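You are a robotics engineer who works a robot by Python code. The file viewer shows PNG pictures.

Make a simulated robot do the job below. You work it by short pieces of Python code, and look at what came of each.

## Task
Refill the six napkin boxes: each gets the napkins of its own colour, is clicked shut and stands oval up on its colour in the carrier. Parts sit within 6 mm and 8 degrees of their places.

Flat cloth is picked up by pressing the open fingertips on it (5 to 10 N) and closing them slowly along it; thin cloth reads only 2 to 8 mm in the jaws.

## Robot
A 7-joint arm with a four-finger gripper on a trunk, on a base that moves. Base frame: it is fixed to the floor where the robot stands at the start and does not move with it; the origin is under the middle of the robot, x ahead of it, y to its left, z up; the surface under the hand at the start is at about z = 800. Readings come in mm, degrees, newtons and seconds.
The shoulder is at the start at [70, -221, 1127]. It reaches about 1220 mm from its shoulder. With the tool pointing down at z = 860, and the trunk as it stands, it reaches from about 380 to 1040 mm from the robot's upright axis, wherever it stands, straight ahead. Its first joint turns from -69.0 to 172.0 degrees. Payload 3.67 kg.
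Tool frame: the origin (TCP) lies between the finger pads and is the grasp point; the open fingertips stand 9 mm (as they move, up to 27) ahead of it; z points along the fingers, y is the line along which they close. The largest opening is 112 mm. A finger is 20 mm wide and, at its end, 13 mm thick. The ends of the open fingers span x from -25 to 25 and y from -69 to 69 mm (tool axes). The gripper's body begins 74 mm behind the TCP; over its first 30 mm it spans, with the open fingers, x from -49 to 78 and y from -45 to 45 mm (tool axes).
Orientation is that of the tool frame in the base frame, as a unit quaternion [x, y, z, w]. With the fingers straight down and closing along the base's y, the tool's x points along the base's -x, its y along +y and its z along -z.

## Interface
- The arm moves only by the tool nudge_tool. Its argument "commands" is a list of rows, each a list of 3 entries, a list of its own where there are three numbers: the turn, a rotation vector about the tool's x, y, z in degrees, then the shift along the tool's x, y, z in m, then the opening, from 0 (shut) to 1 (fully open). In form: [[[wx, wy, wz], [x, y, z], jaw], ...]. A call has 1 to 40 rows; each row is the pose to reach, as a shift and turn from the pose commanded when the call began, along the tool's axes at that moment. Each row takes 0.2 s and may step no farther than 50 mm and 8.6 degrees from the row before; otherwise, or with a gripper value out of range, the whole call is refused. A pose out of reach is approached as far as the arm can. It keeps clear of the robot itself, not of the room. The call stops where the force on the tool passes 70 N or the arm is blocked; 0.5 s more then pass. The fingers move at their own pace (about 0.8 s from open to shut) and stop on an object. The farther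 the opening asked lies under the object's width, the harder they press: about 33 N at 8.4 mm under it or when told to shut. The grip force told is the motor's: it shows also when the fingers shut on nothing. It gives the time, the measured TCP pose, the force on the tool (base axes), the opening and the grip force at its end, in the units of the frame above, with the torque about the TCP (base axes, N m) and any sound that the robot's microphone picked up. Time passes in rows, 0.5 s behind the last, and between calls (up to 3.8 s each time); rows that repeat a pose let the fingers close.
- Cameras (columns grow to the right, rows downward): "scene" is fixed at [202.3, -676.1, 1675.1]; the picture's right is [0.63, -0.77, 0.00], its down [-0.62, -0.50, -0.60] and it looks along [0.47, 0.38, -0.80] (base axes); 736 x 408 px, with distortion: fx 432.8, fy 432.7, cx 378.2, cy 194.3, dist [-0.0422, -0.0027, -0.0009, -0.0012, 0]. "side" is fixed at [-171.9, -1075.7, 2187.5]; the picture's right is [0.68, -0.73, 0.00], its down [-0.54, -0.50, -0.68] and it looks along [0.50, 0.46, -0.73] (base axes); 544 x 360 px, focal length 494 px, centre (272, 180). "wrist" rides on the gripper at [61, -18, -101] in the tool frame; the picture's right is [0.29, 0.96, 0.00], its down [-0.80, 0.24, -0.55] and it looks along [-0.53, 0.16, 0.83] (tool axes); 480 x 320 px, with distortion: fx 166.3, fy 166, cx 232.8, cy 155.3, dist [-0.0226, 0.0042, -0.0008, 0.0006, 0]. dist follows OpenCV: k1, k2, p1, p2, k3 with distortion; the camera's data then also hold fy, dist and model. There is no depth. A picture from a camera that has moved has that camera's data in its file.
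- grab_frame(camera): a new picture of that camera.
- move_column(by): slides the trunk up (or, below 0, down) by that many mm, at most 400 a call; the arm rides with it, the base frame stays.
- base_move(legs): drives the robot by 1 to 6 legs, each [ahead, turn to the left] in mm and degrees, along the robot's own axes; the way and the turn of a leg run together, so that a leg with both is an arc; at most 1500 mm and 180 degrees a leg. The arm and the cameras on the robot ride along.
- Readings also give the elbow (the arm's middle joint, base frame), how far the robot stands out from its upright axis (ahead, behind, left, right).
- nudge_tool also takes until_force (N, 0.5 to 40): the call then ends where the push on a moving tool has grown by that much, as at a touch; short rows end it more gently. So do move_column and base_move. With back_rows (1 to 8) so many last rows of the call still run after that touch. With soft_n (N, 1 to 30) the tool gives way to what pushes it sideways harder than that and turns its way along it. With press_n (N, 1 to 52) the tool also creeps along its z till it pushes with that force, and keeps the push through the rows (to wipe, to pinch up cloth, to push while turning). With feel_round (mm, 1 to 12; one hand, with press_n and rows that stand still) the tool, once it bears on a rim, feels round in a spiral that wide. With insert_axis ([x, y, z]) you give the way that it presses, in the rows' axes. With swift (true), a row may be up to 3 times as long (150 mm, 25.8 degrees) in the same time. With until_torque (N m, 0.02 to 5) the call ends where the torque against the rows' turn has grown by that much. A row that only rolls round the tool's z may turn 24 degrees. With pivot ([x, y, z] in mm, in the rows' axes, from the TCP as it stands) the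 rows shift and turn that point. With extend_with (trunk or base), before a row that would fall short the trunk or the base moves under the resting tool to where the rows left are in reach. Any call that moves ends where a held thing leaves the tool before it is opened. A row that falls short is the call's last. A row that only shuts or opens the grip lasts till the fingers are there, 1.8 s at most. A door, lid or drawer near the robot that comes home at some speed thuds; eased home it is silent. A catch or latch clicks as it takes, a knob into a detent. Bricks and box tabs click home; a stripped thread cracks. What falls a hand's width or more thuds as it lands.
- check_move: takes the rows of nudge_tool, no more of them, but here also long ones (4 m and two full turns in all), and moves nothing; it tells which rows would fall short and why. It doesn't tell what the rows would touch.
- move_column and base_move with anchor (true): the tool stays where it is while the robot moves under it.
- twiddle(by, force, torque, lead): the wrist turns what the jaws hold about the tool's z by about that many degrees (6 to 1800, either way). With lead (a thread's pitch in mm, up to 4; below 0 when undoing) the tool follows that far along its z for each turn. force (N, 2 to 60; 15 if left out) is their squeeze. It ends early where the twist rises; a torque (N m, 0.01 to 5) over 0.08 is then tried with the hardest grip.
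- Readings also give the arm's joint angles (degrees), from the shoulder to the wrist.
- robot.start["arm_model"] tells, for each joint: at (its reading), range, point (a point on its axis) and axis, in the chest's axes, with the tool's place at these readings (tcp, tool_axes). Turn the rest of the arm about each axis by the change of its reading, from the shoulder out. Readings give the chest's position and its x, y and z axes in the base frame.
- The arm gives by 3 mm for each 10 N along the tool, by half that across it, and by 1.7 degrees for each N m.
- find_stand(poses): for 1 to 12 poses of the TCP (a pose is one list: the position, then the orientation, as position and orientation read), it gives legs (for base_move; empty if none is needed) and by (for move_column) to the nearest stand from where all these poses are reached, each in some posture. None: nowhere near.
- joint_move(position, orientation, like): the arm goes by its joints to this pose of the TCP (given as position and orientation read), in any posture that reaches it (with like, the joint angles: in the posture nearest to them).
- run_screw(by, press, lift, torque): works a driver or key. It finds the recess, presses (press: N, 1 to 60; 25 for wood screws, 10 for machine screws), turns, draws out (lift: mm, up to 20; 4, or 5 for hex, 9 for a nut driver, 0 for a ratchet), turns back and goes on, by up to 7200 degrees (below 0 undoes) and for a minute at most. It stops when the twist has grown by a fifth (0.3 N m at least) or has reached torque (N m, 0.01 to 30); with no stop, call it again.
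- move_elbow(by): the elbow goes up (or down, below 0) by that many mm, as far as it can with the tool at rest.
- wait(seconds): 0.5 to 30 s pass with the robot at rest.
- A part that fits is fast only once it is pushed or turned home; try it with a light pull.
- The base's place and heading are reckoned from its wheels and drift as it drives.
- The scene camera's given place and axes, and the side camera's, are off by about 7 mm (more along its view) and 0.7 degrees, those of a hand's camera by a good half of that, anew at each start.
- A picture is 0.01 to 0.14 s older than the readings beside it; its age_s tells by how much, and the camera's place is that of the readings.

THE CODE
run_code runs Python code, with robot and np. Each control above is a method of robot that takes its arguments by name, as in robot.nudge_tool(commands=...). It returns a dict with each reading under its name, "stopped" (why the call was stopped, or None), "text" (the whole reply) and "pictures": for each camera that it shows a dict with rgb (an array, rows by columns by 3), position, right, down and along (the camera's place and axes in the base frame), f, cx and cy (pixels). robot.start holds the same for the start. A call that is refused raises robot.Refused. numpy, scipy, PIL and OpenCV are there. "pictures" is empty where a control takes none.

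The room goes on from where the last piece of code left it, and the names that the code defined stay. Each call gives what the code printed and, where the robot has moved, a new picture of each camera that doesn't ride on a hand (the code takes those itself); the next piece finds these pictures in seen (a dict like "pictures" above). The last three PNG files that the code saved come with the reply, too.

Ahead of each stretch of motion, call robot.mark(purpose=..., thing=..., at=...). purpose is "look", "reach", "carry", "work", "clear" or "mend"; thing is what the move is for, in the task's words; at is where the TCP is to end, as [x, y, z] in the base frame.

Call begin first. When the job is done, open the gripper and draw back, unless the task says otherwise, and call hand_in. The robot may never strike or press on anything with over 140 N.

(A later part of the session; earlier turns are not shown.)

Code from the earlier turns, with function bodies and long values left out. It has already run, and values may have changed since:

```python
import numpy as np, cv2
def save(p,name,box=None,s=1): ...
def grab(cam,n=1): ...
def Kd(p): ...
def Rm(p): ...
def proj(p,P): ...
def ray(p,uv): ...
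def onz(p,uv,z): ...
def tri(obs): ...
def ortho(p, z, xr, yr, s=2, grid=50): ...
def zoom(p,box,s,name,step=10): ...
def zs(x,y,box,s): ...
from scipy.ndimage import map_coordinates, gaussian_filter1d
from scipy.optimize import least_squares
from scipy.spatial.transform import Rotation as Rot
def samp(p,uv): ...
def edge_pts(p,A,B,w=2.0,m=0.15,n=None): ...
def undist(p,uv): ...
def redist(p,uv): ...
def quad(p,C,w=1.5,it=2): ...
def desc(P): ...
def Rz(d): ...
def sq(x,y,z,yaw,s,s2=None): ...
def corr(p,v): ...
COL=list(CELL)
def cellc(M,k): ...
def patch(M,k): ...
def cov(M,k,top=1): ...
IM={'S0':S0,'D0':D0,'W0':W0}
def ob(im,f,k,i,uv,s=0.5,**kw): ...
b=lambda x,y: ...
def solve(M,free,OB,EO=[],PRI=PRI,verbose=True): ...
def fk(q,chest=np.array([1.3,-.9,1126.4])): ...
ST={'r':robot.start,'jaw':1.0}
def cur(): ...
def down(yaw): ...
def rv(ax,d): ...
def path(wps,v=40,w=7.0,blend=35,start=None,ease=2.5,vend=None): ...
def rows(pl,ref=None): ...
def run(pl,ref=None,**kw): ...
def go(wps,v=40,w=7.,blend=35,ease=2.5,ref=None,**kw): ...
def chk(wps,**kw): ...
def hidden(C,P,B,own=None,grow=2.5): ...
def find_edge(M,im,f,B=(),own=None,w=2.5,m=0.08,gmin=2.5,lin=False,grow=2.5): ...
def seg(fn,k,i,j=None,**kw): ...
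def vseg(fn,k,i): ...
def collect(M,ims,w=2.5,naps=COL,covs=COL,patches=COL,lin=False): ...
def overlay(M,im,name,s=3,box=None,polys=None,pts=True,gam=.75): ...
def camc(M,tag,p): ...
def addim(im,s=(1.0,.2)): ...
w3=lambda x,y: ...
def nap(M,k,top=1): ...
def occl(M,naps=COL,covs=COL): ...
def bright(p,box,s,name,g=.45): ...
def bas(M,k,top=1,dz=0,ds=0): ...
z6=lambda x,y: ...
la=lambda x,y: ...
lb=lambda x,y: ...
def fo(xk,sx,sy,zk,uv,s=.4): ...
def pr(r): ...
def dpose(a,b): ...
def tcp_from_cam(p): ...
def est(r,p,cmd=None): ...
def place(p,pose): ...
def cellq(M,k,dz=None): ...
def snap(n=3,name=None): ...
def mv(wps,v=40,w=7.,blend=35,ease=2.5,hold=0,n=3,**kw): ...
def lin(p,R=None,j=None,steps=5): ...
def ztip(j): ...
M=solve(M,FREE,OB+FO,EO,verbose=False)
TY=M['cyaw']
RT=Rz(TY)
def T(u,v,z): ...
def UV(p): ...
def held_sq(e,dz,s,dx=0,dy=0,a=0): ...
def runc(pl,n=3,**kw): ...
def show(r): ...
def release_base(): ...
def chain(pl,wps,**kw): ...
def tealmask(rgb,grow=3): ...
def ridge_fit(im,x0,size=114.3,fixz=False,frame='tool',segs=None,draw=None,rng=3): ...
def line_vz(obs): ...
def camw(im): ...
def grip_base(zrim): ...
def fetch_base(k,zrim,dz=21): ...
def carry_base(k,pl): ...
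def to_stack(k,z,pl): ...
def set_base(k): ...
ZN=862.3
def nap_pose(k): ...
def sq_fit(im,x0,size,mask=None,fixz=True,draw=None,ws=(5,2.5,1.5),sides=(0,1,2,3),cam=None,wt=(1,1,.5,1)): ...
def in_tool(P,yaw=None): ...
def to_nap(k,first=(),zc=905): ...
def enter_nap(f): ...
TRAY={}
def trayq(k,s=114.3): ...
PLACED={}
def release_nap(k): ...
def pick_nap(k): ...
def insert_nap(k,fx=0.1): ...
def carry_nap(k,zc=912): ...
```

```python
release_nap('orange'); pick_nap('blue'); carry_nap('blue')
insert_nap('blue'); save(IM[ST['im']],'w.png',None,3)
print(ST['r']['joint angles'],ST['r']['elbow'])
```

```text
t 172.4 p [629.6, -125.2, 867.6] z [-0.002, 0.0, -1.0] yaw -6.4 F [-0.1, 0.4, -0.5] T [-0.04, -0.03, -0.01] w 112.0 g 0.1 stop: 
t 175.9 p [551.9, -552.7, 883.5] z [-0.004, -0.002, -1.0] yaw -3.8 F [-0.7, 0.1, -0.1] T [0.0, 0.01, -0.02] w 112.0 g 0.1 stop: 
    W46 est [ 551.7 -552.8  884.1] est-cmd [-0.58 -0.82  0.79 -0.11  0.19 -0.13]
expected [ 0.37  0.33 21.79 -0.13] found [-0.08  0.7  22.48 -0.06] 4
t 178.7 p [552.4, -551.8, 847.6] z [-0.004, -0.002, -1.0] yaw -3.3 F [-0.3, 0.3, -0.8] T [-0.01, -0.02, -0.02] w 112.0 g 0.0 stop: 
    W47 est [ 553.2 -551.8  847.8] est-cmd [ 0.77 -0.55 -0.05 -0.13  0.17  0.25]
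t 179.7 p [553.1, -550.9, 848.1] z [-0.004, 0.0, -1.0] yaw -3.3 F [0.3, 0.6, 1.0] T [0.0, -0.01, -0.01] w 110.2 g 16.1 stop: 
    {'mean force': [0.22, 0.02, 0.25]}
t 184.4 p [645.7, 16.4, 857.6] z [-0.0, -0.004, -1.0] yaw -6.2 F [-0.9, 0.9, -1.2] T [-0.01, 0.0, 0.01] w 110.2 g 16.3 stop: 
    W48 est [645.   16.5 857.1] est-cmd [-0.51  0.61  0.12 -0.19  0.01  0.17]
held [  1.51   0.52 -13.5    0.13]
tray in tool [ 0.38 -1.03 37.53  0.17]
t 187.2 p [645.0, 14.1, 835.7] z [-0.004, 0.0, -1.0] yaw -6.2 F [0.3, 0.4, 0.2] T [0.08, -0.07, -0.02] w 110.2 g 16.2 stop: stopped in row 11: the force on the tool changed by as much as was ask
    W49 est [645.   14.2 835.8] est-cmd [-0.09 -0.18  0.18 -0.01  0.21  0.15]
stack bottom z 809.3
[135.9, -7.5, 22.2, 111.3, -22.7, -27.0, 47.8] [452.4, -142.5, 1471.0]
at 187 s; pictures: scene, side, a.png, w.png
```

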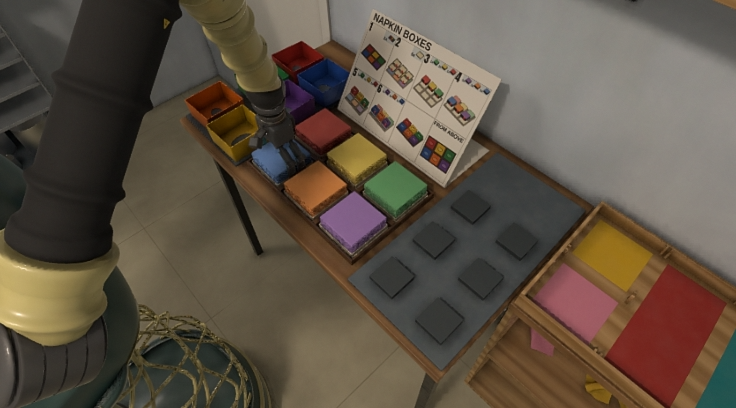

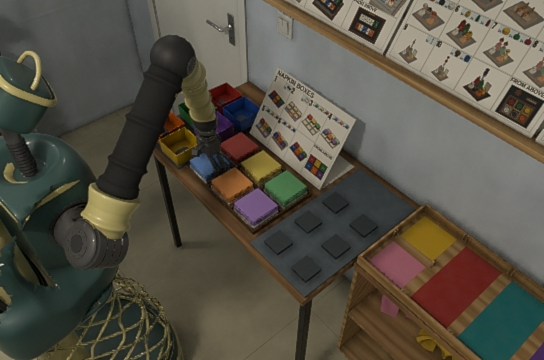

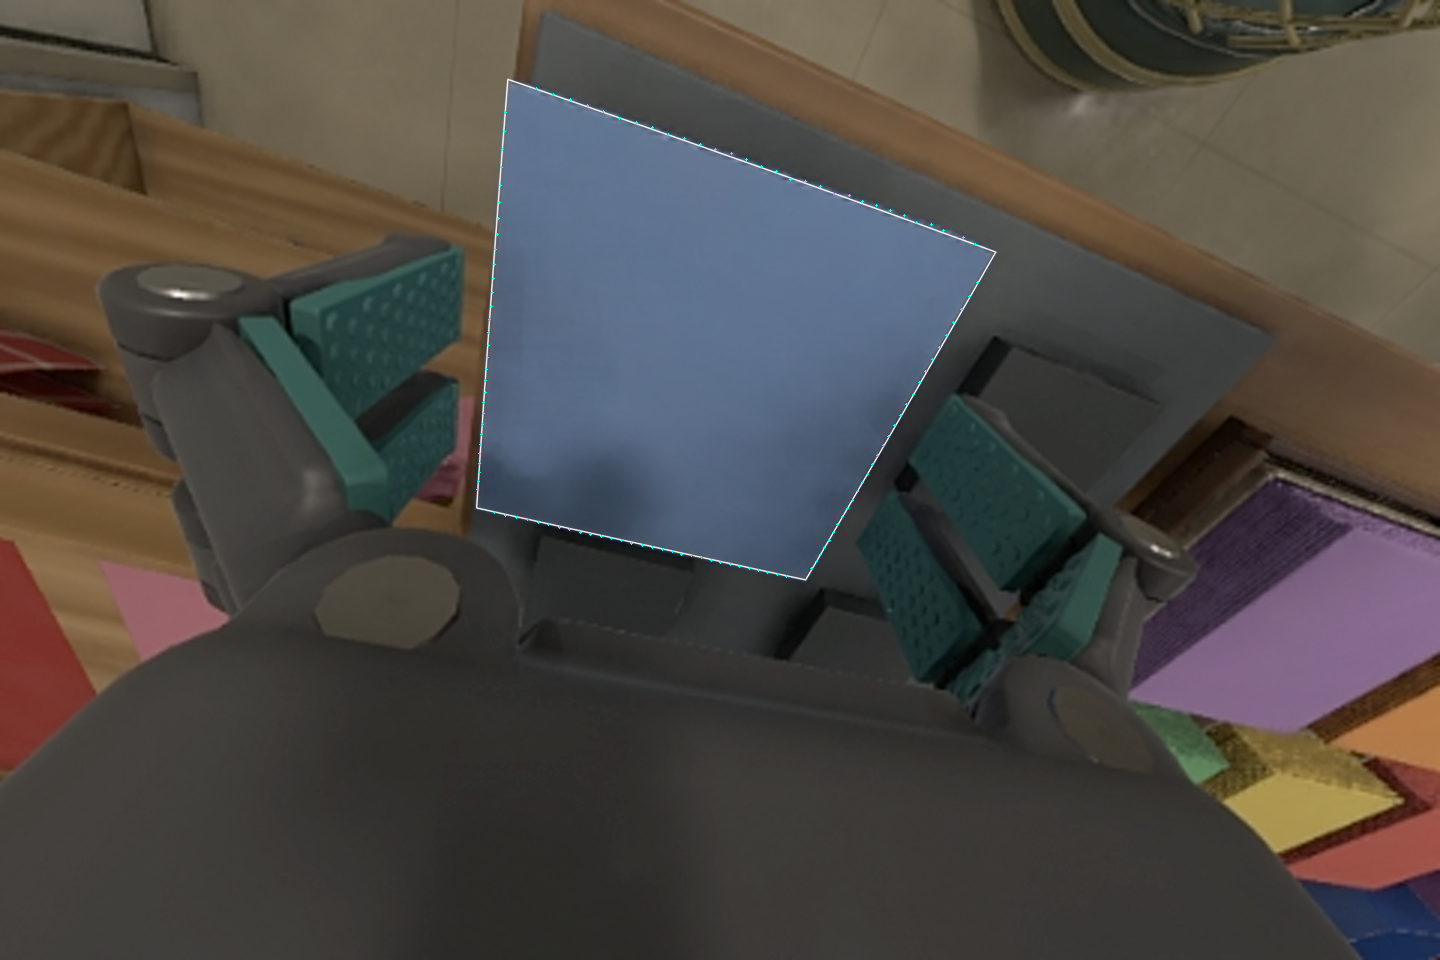

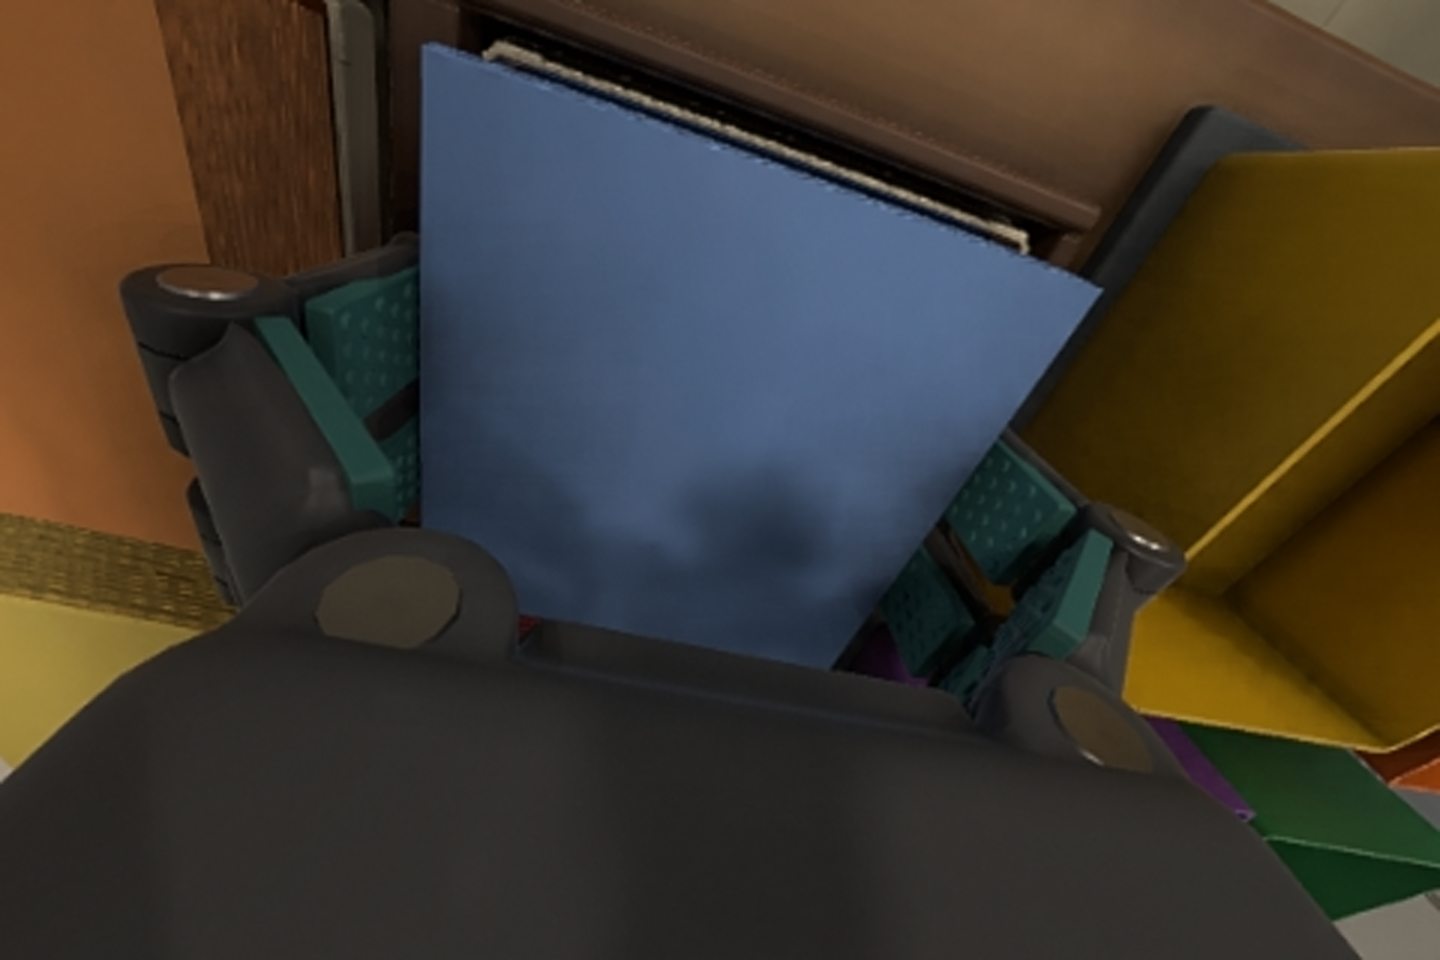

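```python
def oval_fit(im,z,c0,yaw,a0=31,b0=19,draw=None):
    p=camw(im); x=np.array([c0[0],c0[1],a0,b0,yaw]); th=np.linspace(0,2*np.pi,90,endpoint=False)
    def pts(x,th): return (np.c_[x[2]*np.cos(th),x[3]*np.sin(th),0*th]@Rz(x[4]).T)+[x[0],x[1],z]
    for w in (4,2,1.5):
        uv=proj(p,pts(x,th)); d=np.roll(uv,-1,0)-np.roll(uv,1,0); d/=np.linalg.norm(d,axis=1)[:,None]; nn=np.c_[-d[:,1],d[:,0]]
        ss=np.arange(-w-2,w+2.01,.1); v=samp(p,uv[:,None]+ss[None,:,None]*nn[:,None]); g=np.linalg.norm(gaussian_filter1d(v,6,axis=1,order=1),axis=2); g[:,np.abs(ss)>w]=0
        e=uv+ss[g.argmax(1)][:,None]*nn; P=onz(p,e,z)
        def res(x):
            q=(P-[x[0],x[1],z])@Rz(x[4]); return (np.hypot(q[:,0]/x[2],q[:,1]/x[3])-1)*24
        o=least_squares(res,x,loss='soft_l1',f_scale=.5); x=o.x
    return x.round(1),np.abs(o.fun).mean().round(2)
print(oval_fit('W0',808,(631,172),-5))
print({k:UV([M['c_%s_x'%k],M['c_%s_y'%k],0])[:2].round().tolist()+[round(M['c_%s_a'%k]-TY,1)] for k in COL})
overlay(M,'W49','a.png',5,(300,0,480,290),[cov(M,'yellow'),cov(M,'yellow',0)],pts=False,gam=.6)
overlay(M,'W8','b.png',6,(300,60,480,290),[cov(M,'purple'),cov(M,'purple',0),cov(M,'green')],pts=False,gam=.6)
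zoom(IM['S1'],(180,30,330,170),8,'c.png')
```

```text
(array([629.9, 170.9,  33.1,  18.7,  -5.3]), np.float64(0.2))
{'red': [917.0, 373.0, -1.9], 'yellow': [608.0, 241.0, 0.9], 'green': [781.0, 374.0, -2.1], 'blue': [918.0, 242.0, 1.5], 'orange': [619.0, 378.0, 1.6], 'purple': [769.0, 242.0, 2.2]}
at 187 s; pictures: a.png, b.png, c.png
```

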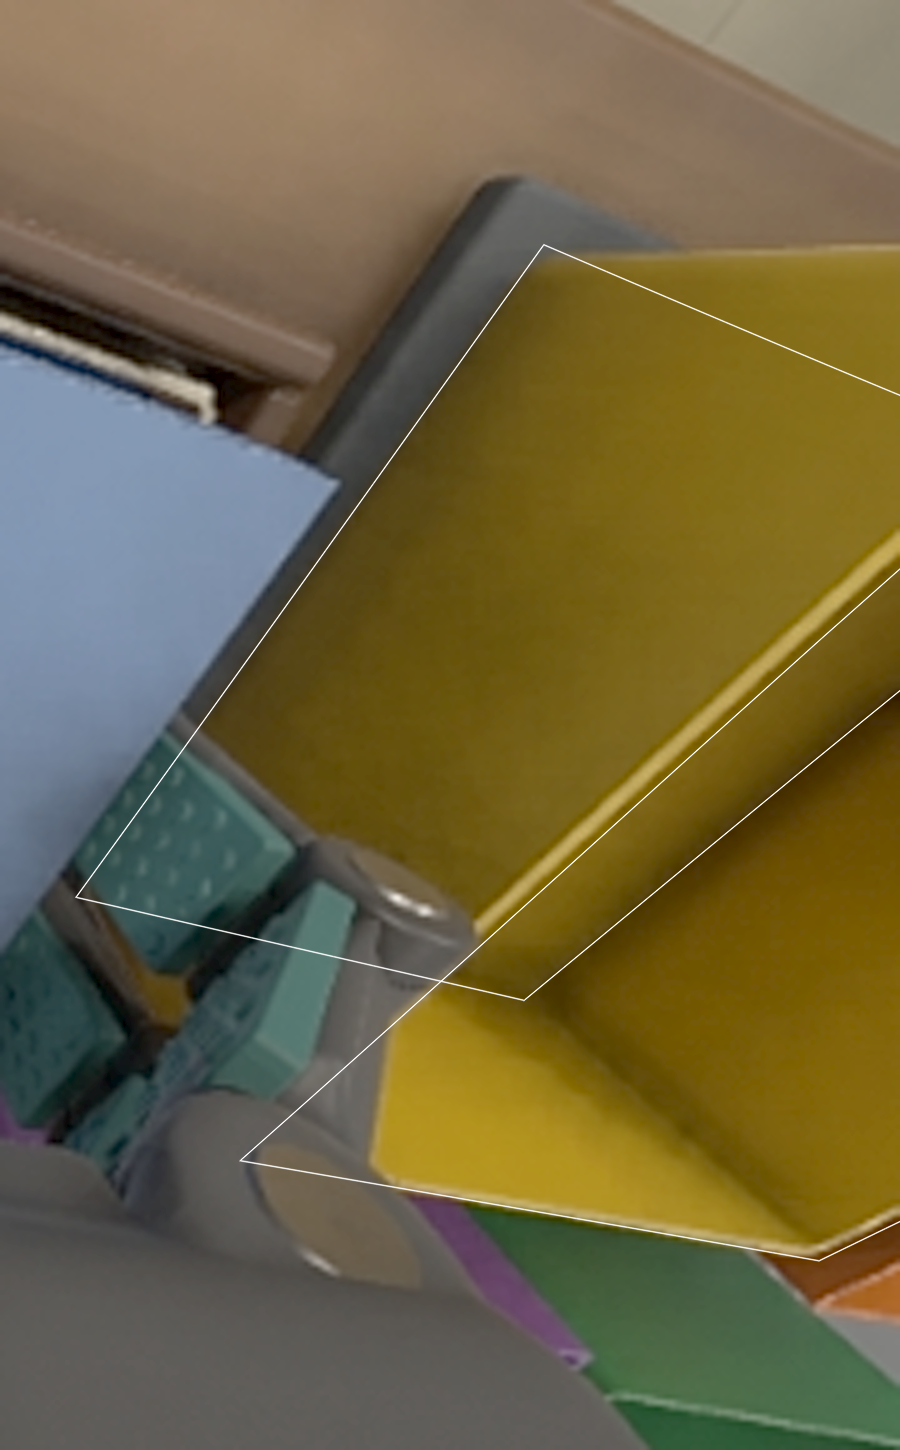

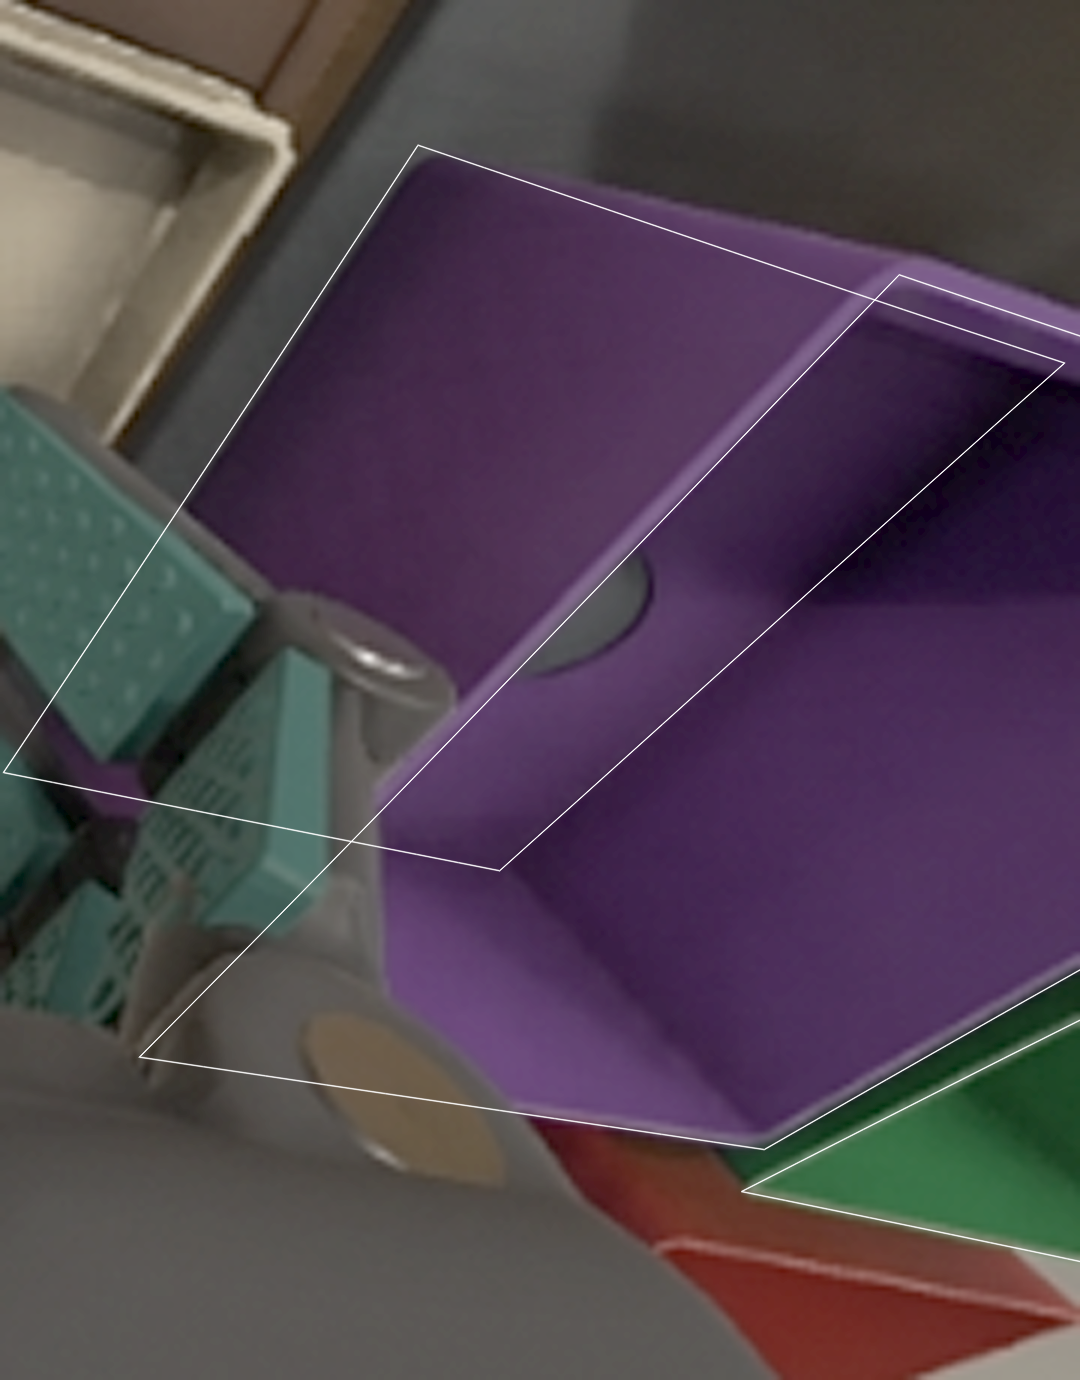

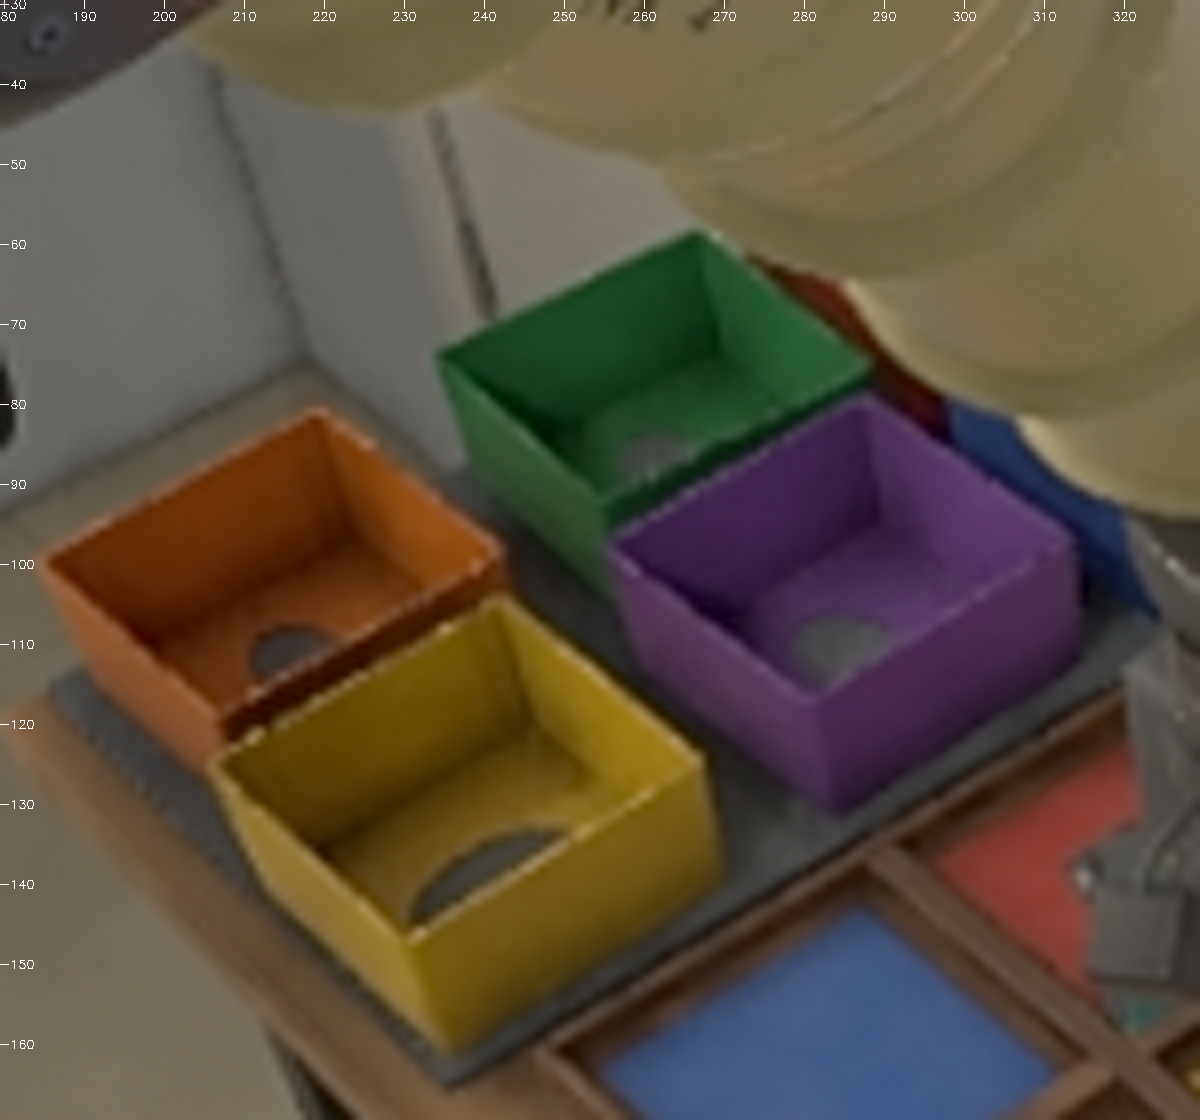

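```python
SC,HC,ZM=120.,57.5,806.5
EU,EV,EZ=RT[:,0],RT[:,1],RT[:,2]
def H(R,p): X=np.eye(4); X[:3,:3]=R; X[:3,3]=p; return X
inv=np.linalg.inv
def frame(y,z): y=np.array(y,float);z=np.array(z,float); z/=np.linalg.norm(z); y=y-z*(y@z); y/=np.linalg.norm(y); return np.c_[np.cross(y,z),y,z]
# cover frame: origin at the box centre, y = oval's long axis, z = N (towards the opening), x = t (goes down when stood up)
def cover_rest(k,turn=0): return H(Rz(M['c_%s_a'%k]+turn),[M['c_%s_x'%k],M['c_%s_y'%k],ZM+HC/2])
TH=40.
def G1(side,j=2.,back=0,ut=-5,h=12):
    z=np.array([np.sin(np.radians(TH)),0,-np.cos(np.radians(TH))]); tip=np.array([ut,side*(SC/2-.8),HC/2-h])
    return H(frame([0,1,0],z),tip-z*(26.3+back))
def cover_stand(u,v,dz=0): return H(frame(EV,EU),T(u,v,ZM+SC/2+dz))
J2=47.8
def G2(depth=13,back=0,yc=None):   # tool in the cover frame; upper wall is -x
    yc=(12.2+SC/2)/2 if yc is None else yc
    return H(frame([1,0,0],[0,0,1]),[-yc,0,-HC/2+depth-ztip(J2)-back])
def cover_on(k,dz=0): t=TRAY[k]; R=Rz(t[3]); return H(frame(R[:,1],[0,0,-1]),[t[0],t[1],808.5+HC/2+dz])
def boxpts(lo,hi,step=8):
    ax=[np.linspace(a,b,max(2,int(np.ceil((b-a)/step))+1)) for a,b in zip(lo,hi)]
    G=np.stack(np.meshgrid(*ax,indexing='ij'),-1).reshape(-1,3)
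    return G[((G==lo)|(G==hi)).any(1)]
def hand_pts(j):
    zt_=ztip(j); P=[]
    for s in(-1,1):
        m=np.array([1,s,1])
        P.append(boxpts([-25,j/2,zt_-45],[25,j/2+13,zt_],6)*m)
        P.append(boxpts([-27,j/2,zt_-58],[27,j/2+24,zt_-34],6)*m)
        for t in np.linspace(0,1,4): P.append((boxpts([-25,-11,-3],[25,11,3],10)+[0,(j/2+13)*(1-t)+25*t,(zt_-46)*(1-t)-85*t])*m)
    P.append(boxpts([-49,-45,-150],[78,45,-74]))
    a=np.linspace(0,2*np.pi,24,endpoint=False)
    P+=[np.c_[48*np.cos(a),48*np.sin(a),0*a+z] for z in range(-270,-140,15)]
    return np.vstack(P)
CPTS=boxpts([-SC/2,-SC/2,-HC/2],[SC/2,SC/2,HC/2],8)
def obox(X,hs): return (inv(X),np.array(hs,float))
WORLD={}
def add_cover(name,X,hollow=False):
    for k in [k for k in WORLD if k.startswith(name)]: del WORLD[k]
    if X is None: return
    if not hollow: WORLD[name]=obox(X,[SC/2,SC/2,HC/2]); return
    for i,(d,hs) in enumerate([([1,0],[.8,SC/2]),([-1,0],[.8,SC/2]),([0,1],[SC/2,.8]),([0,-1],[SC/2,.8])]):
        WORLD[name+str(i)]=obox(X@H(np.eye(3),np.r_[np.array(d)*(SC/2-.8),0]),hs+[HC/2])
for k in COL:
    add_cover('c_'+k,cover_rest(k)); t=TRAY[k]; WORLD['box_'+k]=obox(H(Rz(t[3]),[t[0],t[1],829]),[55,55,21])
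WORLD['table']=obox(H(RT,T(812,-60,786)),[286,510,20]); WORLD['carrier']=obox(H(RT,T(708,-54,810)),[140,210,7])
WORLD['wall']=obox(H(RT,T(1200,0,1000)),[100,1500,1000])
WORLD['card']=obox(H(RT@rv([0,1,0],28.5),T(889+72,-55,803+132)),[4,210,151])
def sdf(P,ob):
    q=np.abs(P@ob[0][:3,:3].T+ob[0][:3,3])-ob[1]
    return (np.linalg.norm(np.maximum(q,0),axis=1)+np.minimum(q.max(1),0)).min()
def clear(pl,held=None,skip=(),lim=15):
    out={}; L=[]
    for a,b in zip(pl,pl[1:]):
        dr=Rot.from_matrix(a[1].T@b[1]).as_rotvec()
        for t in (0,.5): L.append((a[0]+(b[0]-a[0])*t,a[1]@Rot.from_rotvec(dr*t).as_matrix(),a[2]+(b[2]-a[2])*t))
    L.append(pl[-1])
    for i,(p,R,j) in enumerate(L):
        sets={'hand':hand_pts(max(j,0))@R.T+p}
        if held is not None: X=H(R,p)@held; sets['cover']=CPTS@X[:3,:3].T+X[:3,3]
        for nm,P in sets.items():
            for k,ob in WORLD.items():
                if k in skip or (nm,k) in skip: continue
                d=sdf(P,ob)
                if d<lim and d<out.get((nm,k),(1e9,))[0]: out[(nm,k)]=(round(float(d),1),i/2)
    return out
def W(X,j=None): return (X[:3,3],X[:3,:3],j)
def thin(pl,n=40):
    k=int(np.ceil(len(pl)/n)); return pl[::-1][::k][::-1]
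def chkpl(pl): return robot.check_move(commands=rows(thin(pl),ST['cmd']))['text']
def objpath(start,wps,G,j,**kw):
    """path of the held cover's centre; G = tool in the cover frame"""
    v=kw.pop('v',34)
    while True:
        pl=path([W(X,j) for X in wps],v=v,start=W(start,j),**kw); out=[W(H(R,p)@G,j) for p,R,_ in pl]
        P=np.array([(start@G)[:3,3]]+[o[0] for o in out])
        if np.linalg.norm(np.diff(P,axis=0),axis=1).max()<48: return out
        v-=2
def up(X,dz,du=0,dv=0): return H(X[:3,:3],X[:3,3]+T(du,dv,dz))
def slerpH(A,B,t,p): return H(A[:3,:3]@Rot.from_rotvec(t*Rot.from_matrix(A[:3,:3].T@B[:3,:3]).as_rotvec()).as_matrix(),p)
US=612.
for turn,side in ((-90,-1),(90,1)):
    X0=cover_rest('yellow',turn); XS=cover_stand(US,238 if side<0 else 228)
    add_cover('c_yellow',X0,True)
    s=(ST['cmd'][0],ST['cmd'][1],112)
    a=path([(s[0]+[0,0,100],None,112),W(up(X0@G1(side,back=70),25),30),W(X0@G1(side,back=40),20),W(X0@G1(side),16)],start=s)
    print(turn,'reach',len(a),clear(a,skip=['box_blue']))
    add_cover('c_yellow',None)
    b=objpath(X0,[up(X0,75),slerpH(X0,XS,.5,T(US,240,965)),up(XS,70),XS],G1(side),0)
    print('  turn',len(b),clear(b,inv(G1(side))))
    Xp=XS@G2(back=45)
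    c_=path([W(XS@G1(side,back=45),16),W(slerpH(XS@G1(side),Xp,.2,T(665,225,990)),30),W(slerpH(XS@G1(side),Xp,.7,T(520,238,990)),60),W(XS@G2(back=75),60),W(Xp,60)],start=b[-1])
    add_cover('c_yellow',XS,True); print('  swing',len(c_),clear(c_)); add_cover('c_yellow',None)
    XE=cover_on('yellow',55)
    d=objpath(XS,[up(XS,75),slerpH(XS,XE,.6,T(690,100,975)),up(XE,40),XE],G2(),40)
    print('  carry',len(d),clear(d,inv(G2())))
    print(chkpl(a+b+c_+d))
add_cover('c_yellow',cover_rest('yellow'))
```

```text
-90 reach 21 {('hand', 'c_yellow1'): (6.2, 19.0), ('hand', 'c_yellow3'): (7.2, 20.0), ('hand', 'c_orange'): (14.7, 20.0)}
  turn 24 {('cover', 'table'): (0.5, 23.0)}
  swing 27 {('hand', 'c_yellow1'): (2.6, 1.5), ('hand', 'c_yellow3'): (1.3, 0.0)}
  carry 19 {('cover', 'table'): (11.1, 0.0), ('cover', 'box_yellow'): (13.5, 18.0)}
would fall short: row 7, 8, 24 (row 7: the arm would meet the robot's body; short by 9.0 mm and 2.0 degrees; another posture of the arm reaches the last pose; with extend_with the robot looks for a place from which the rows are in reach)
90 reach 22 {('hand', 'c_yellow1'): (6.2, 20.0), ('hand', 'c_yellow2'): (7.2, 21.0)}
  turn 24 {('cover', 'table'): (0.5, 23.0), ('cover', 'carrier'): (12.0, 23.0), ('hand', 'c_orange'): (12.0, 23.0)}
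  swing 27 {('hand', 'c_yellow1'): (2.9, 1.5), ('hand', 'c_yellow2'): (-0.4, 1.5)}
  carry 19 {('cover', 'table'): (11.1, 0.0), ('cover', 'carrier'): (12.0, 0.0), ('cover', 'box_yellow'): (13.5, 18.0)}
would fall short: row 24 (row 24: the arm would meet the robot's body; short by 8.0 mm and 4.0 degrees; another posture of the arm reaches the last pose; with extend_with the robot looks for a place from which the rows are in reach)
at 187 s; pictures: scene, side
```

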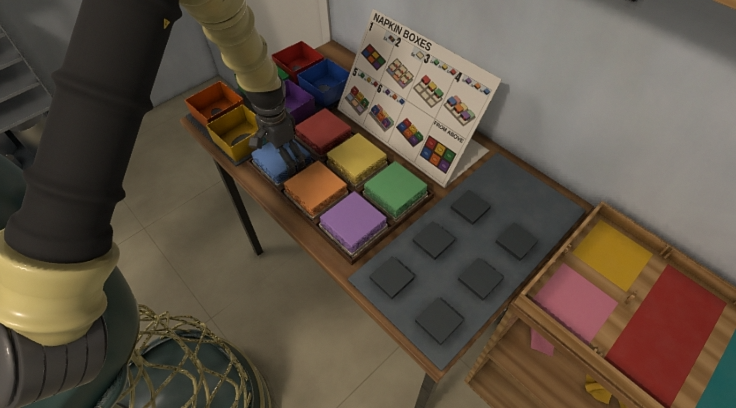

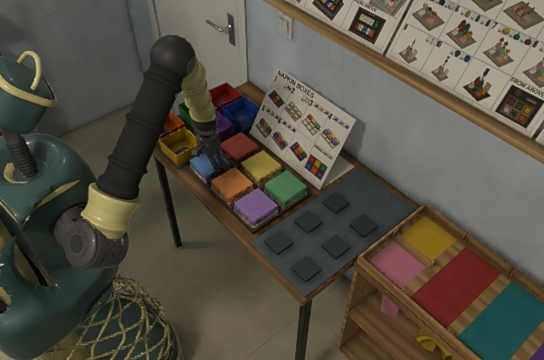

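```python
def swing(XS,side,start,back=42):
    u,v,_=UV(XS[:3,3]); A=XS@G1(side); Xp=XS@G2(back=back)
    v1=UV(A[:3,3])[1]
    a=[W(XS@G1(side,back=b_),j) for b_,j in ((0,8),(0,14),(3,14),(10,14),(21,14),(35,14))]
    wp=[W(XS@G1(side,back=62),16),W(slerpH(A,Xp,.18,T(u+75,v1*.8+v*.2,992)),30),W(slerpH(A,Xp,.62,T(u-55,v,1000)),55),W(slerpH(A,Xp,.9,T(u-92,v,950)),J2+11),W(Xp,J2+11)]
    return chain(a,wp,v=40,w=7.6,blend=30,ease=2)
for US_ in (612,630):
  for turn,side,k in ((90,1,'yellow'),(0,1,'green'),(0,1,'red'),(0,-1,'purple'),(0,1,'orange'),(0,-1,'blue')):
    X0=cover_rest(k,turn); XS=cover_stand(US_,238 if side<0 else 228)
    s=(ST['cmd'][0],ST['cmd'][1],112)
    a=path([(s[0]+[0,0,100],None,112),W(up(X0@G1(side,back=70),25),30),W(X0@G1(side,back=40),20),W(X0@G1(side),16)],start=s)
    b=objpath(X0,[up(X0,75),slerpH(X0,XS,.5,(X0[:3,3]+XS[:3,3])/2+[0,0,115]),up(XS,70),XS],G1(side),0)
    c_=swing(XS,side,b[-1]); e_=[W(XS@G2(),55)]
    XE=cover_on(k,55)
    d=objpath(XS,[up(XS,75),slerpH(XS,XE,.6,(XS[:3,3]+XE[:3,3])/2+[0,0,90]),up(XE,40),XE],G2(),40)
    pl=thin(a,7)+thin(b,8)+thin(c_,13)+e_+thin(d,9)+[W(cover_on(k)@G2(),40)]
    print(US_,k,len(pl),len(c_),chkpl(pl))
add_cover('c_yellow',XS,True); print(clear(c_)); add_cover('c_yellow',cover_rest('yellow'))
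```

```text
612 yellow 33 29 every row is in reach
612 green 32 29 every row is in reach
612 red 32 29 every row is in reach
612 purple 33 29 every row is in reach
612 orange 32 29 every row is in reach
612 blue 33 29 every row is in reach
630 yellow 33 29 every row is in reach
630 green 32 29 every row is in reach
630 red 32 29 every row is in reach
630 purple 33 29 every row is in reach
630 orange 32 29 every row is in reach
630 blue 33 29 every row is in reach
{('hand', 'c_yellow1'): (6.2, 3.0), ('hand', 'c_yellow3'): (3.2, 0.0)}
at 187 s; pictures: scene, side
```

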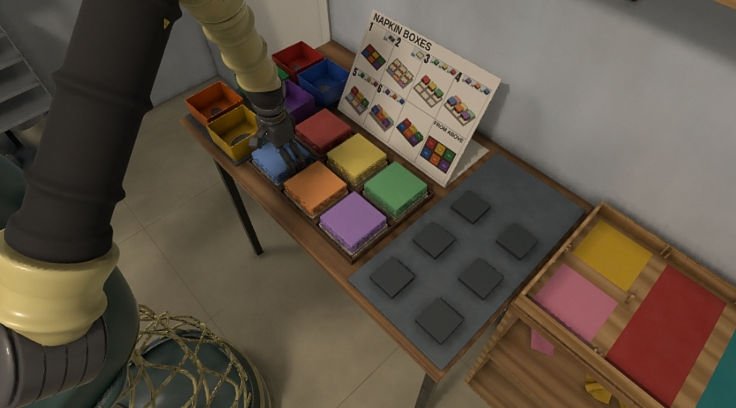

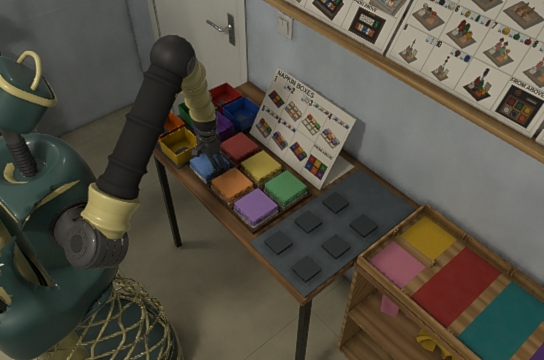

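```python
US=620.
release_nap('blue')
k='yellow'; turn,side=90,1
X0=cover_rest(k,turn); add_cover('c_'+k,X0,True)
s=(*ST['cmd'],112)
A=X0@G1(side)
a=path([(s[0]+T(-10,5,60),None,112),W(up(X0@G1(side,back=75),18),40),W(X0@G1(side,back=48),24)],start=s,w=7.5,blend=25)
print(len(a),clear(a),chkpl(a))
robot.mark(purpose='reach',thing='yellow box',at=A[:3,3].tolist())
r=runc(a,n=5); print(r['joint angles'],r['elbow'])
def cq(X,z,s=SC): return sq(0,0,z,0,s)@X[:3,:3].T+X[:3,3]
overlay(M,ST['im'],'a.png',3,None,[cq(cover_rest(c_),HC/2) for c_ in COL]+[cq(X0,-HC/2)],pts=False)
```

```text
t 189.6 p [645.8, 13.7, 867.3] z [-0.004, 0.0, -1.0] yaw -6.2 F [-0.7, 0.5, -0.2] T [0.04, 0.01, -0.03] w 112.0 g 0.1 stop: 
19 {('hand', 'c_yellow1'): (9.0, 18.0), ('hand', 'c_yellow2'): (13.9, 18.0)} every row is in reach
t 193.9 p [567.2, 124.3, 909.6] z [0.058, 0.641, -0.765] yaw 84.5 F [0.9, 0.0, 0.5] T [0.02, 0.02, 0.03] w 23.9 g 0.0 stop: 
    W50 est [567.2 124.  909.6] est-cmd [ 0.1  -1.32  0.71 -0.01  0.25 -0.1 ]
[128.1, 17.6, 42.0, 125.1, -64.8, -4.5, -7.4] [483.0, -355.7, 1415.6]
at 194 s; pictures: scene, side, a.png
```

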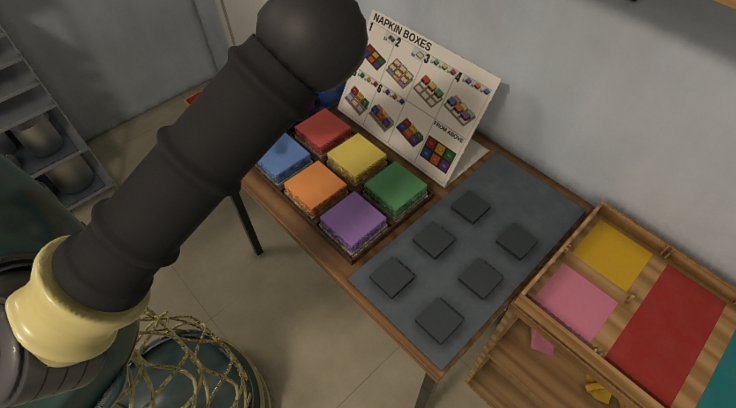

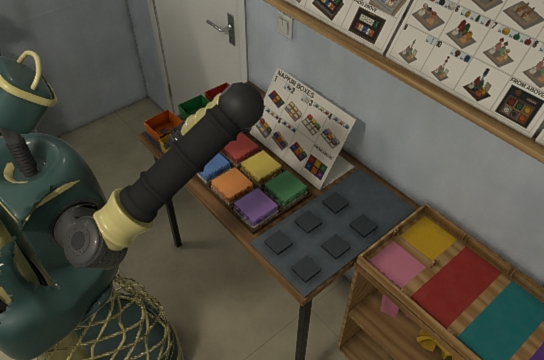

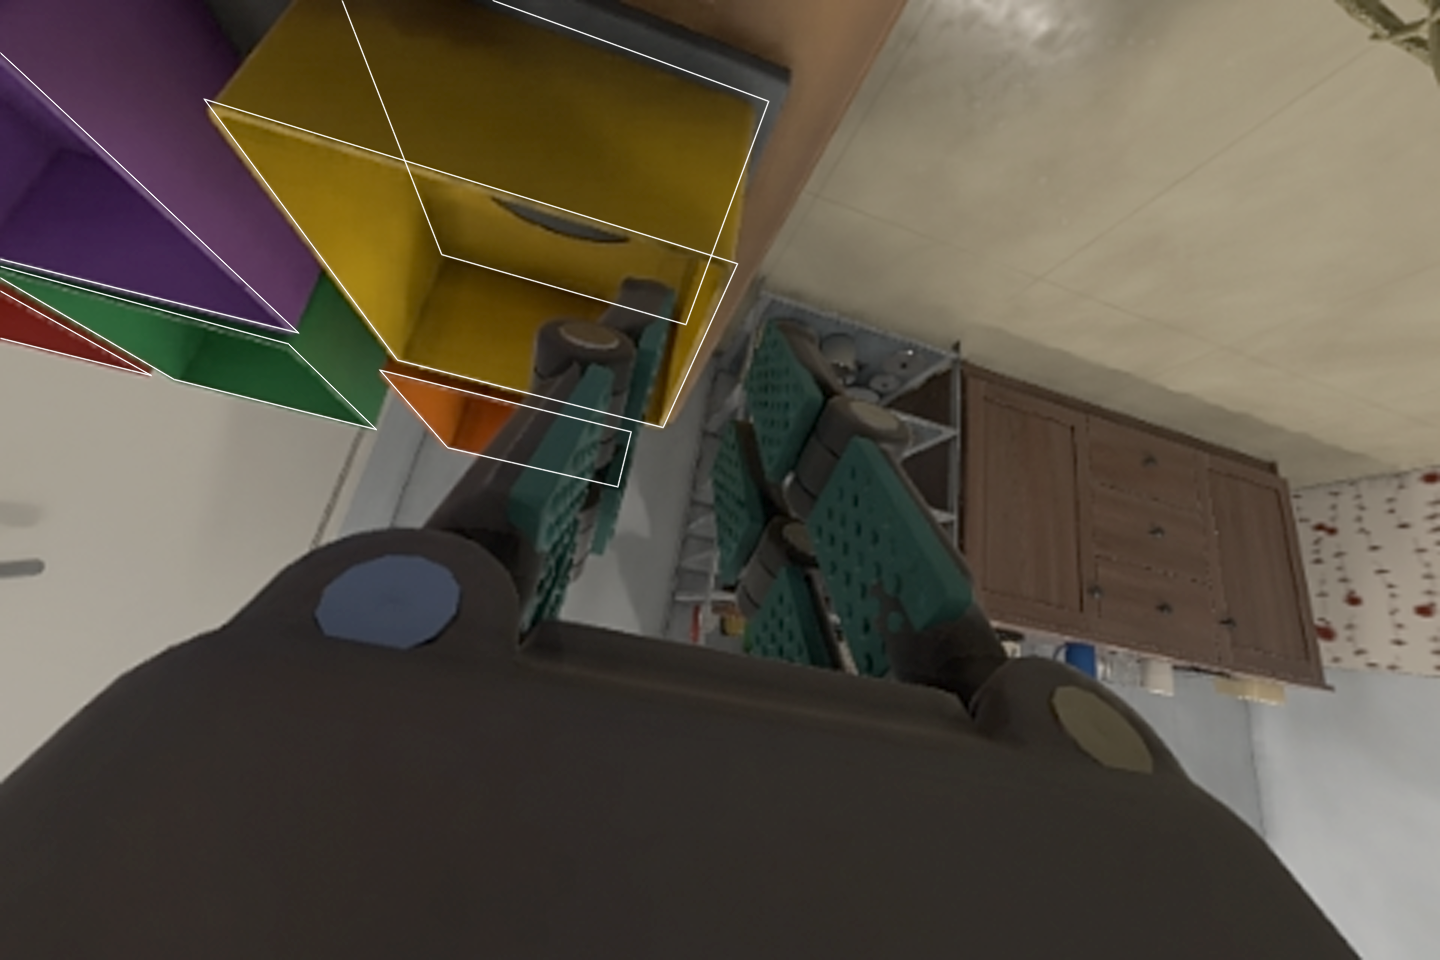

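```python
a=path([W(A,16)],start=(*ST['cmd'],24),v=16,ease=1.5)
r=runc(a+[W(A,4),W(A,0),W(A,0)],n=5); print(r['joint angles'])
overlay(M,ST['im'],'a.png',3,None,[cq(X0,HC/2),cq(X0,-HC/2)],pts=False)
```

```text
t 196.4 p [570.8, 155.8, 872.9] z [0.067, 0.639, -0.766] yaw 84.6 F [-0.6, 0.7, 0.3] T [-0.04, -0.14, 0.03] w 1.9 g 28.7 stop: 
    {'mean force': [-0.08, -0.09, 0.66]}
    W51 est [570.9 156.  873.5] est-cmd [ 0.89  0.03  1.33 -0.04 -0.51  0.1 ]
[128.3, 8.1, 37.4, 122.6, -63.1, 4.2, -6.1]
at 196 s; pictures: scene, side, a.png
```

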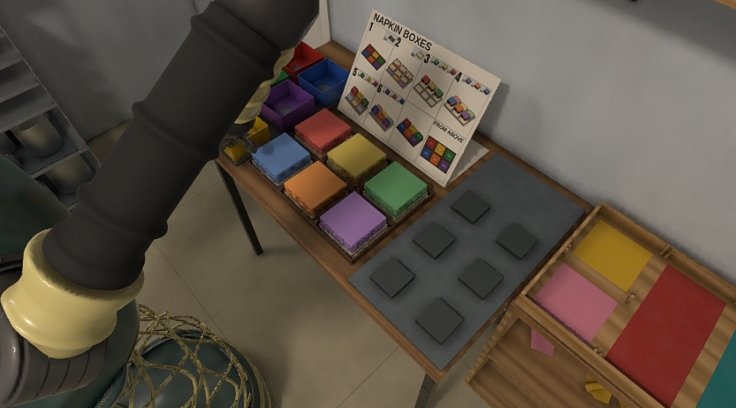

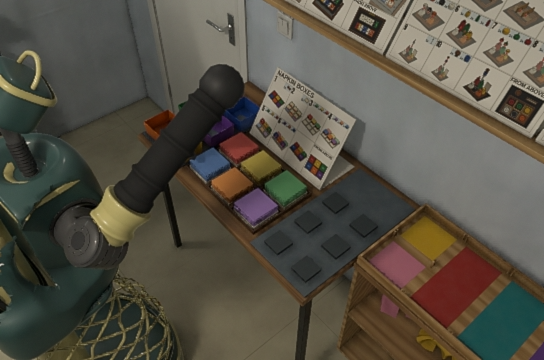

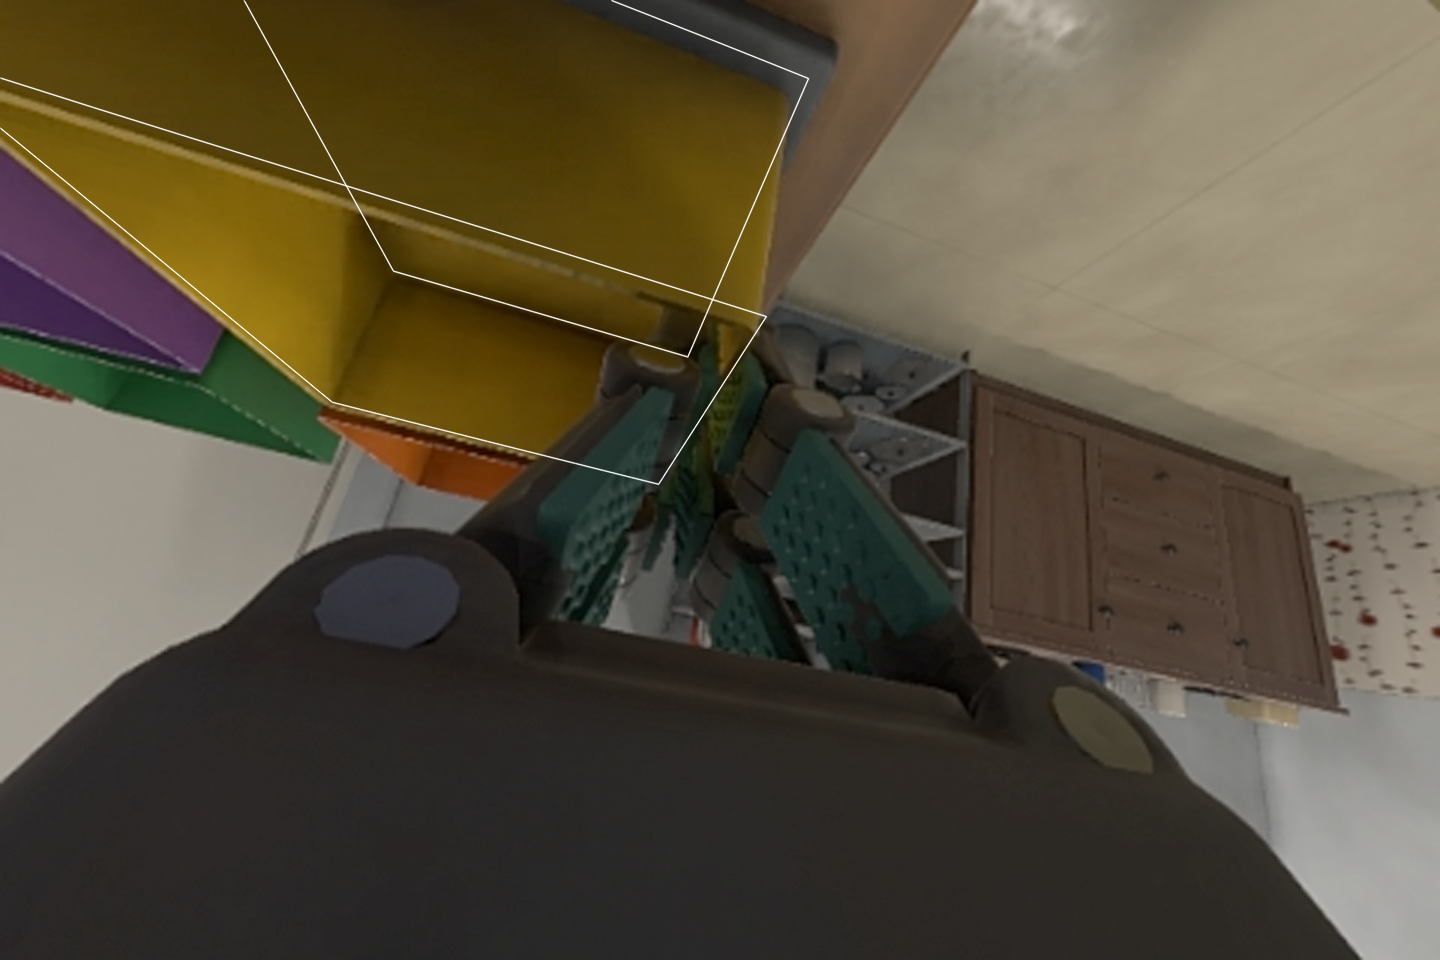

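```python
add_cover('c_'+k,None)
XS=cover_stand(US,228)
b=objpath(X0,[up(X0,80),slerpH(X0,XS,.5,T(US-8,235,968)),up(XS,75),up(XS,14)],G1(side),0,w=7.5,blend=28)
print(len(b),clear(b,inv(G1(side))),chkpl(b))
robot.mark(purpose='carry',thing='yellow box',at=(XS@G1(side))[:3,3].tolist())
r=runc(b,n=5); print(r['joint angles'],r['elbow'])
Xh=H(ST['est'][1],ST['est'][0])@inv(G1(side))
overlay(M,ST['im'],'a.png',3,None,[cq(Xh,HC/2),cq(Xh,-HC/2)],pts=False)
Sn=grab('scene',6); overlay_im='S9'; IM['S9']=Sn
overlay(M,'S9','b.png',8,(170,30,320,180),[cq(Xh,HC/2),cq(Xh,-HC/2)],pts=False)
```

```text
23 {('cover', 'table'): (11.1, 0.0), ('cover', 'carrier'): (12.5, 22.0)} every row is in reach
t 201.4 p [684.3, 213.2, 902.0] z [-0.76, 0.086, -0.644] yaw -6.4 F [0.9, -0.2, -0.6] T [0.04, -0.06, 0.01] w 1.9 g 28.9 stop: 
    W52 est [683.8 212.7 902.1] est-cmd [-0.71 -0.66 -0.31  0.07 -0.17 -0.1 ]
[109.2, -8.7, 42.3, 63.5, -4.3, -91.7, 46.0] [558.5, -119.2, 1266.7]
at 201 s; pictures: scene, side, a.png, b.png
```

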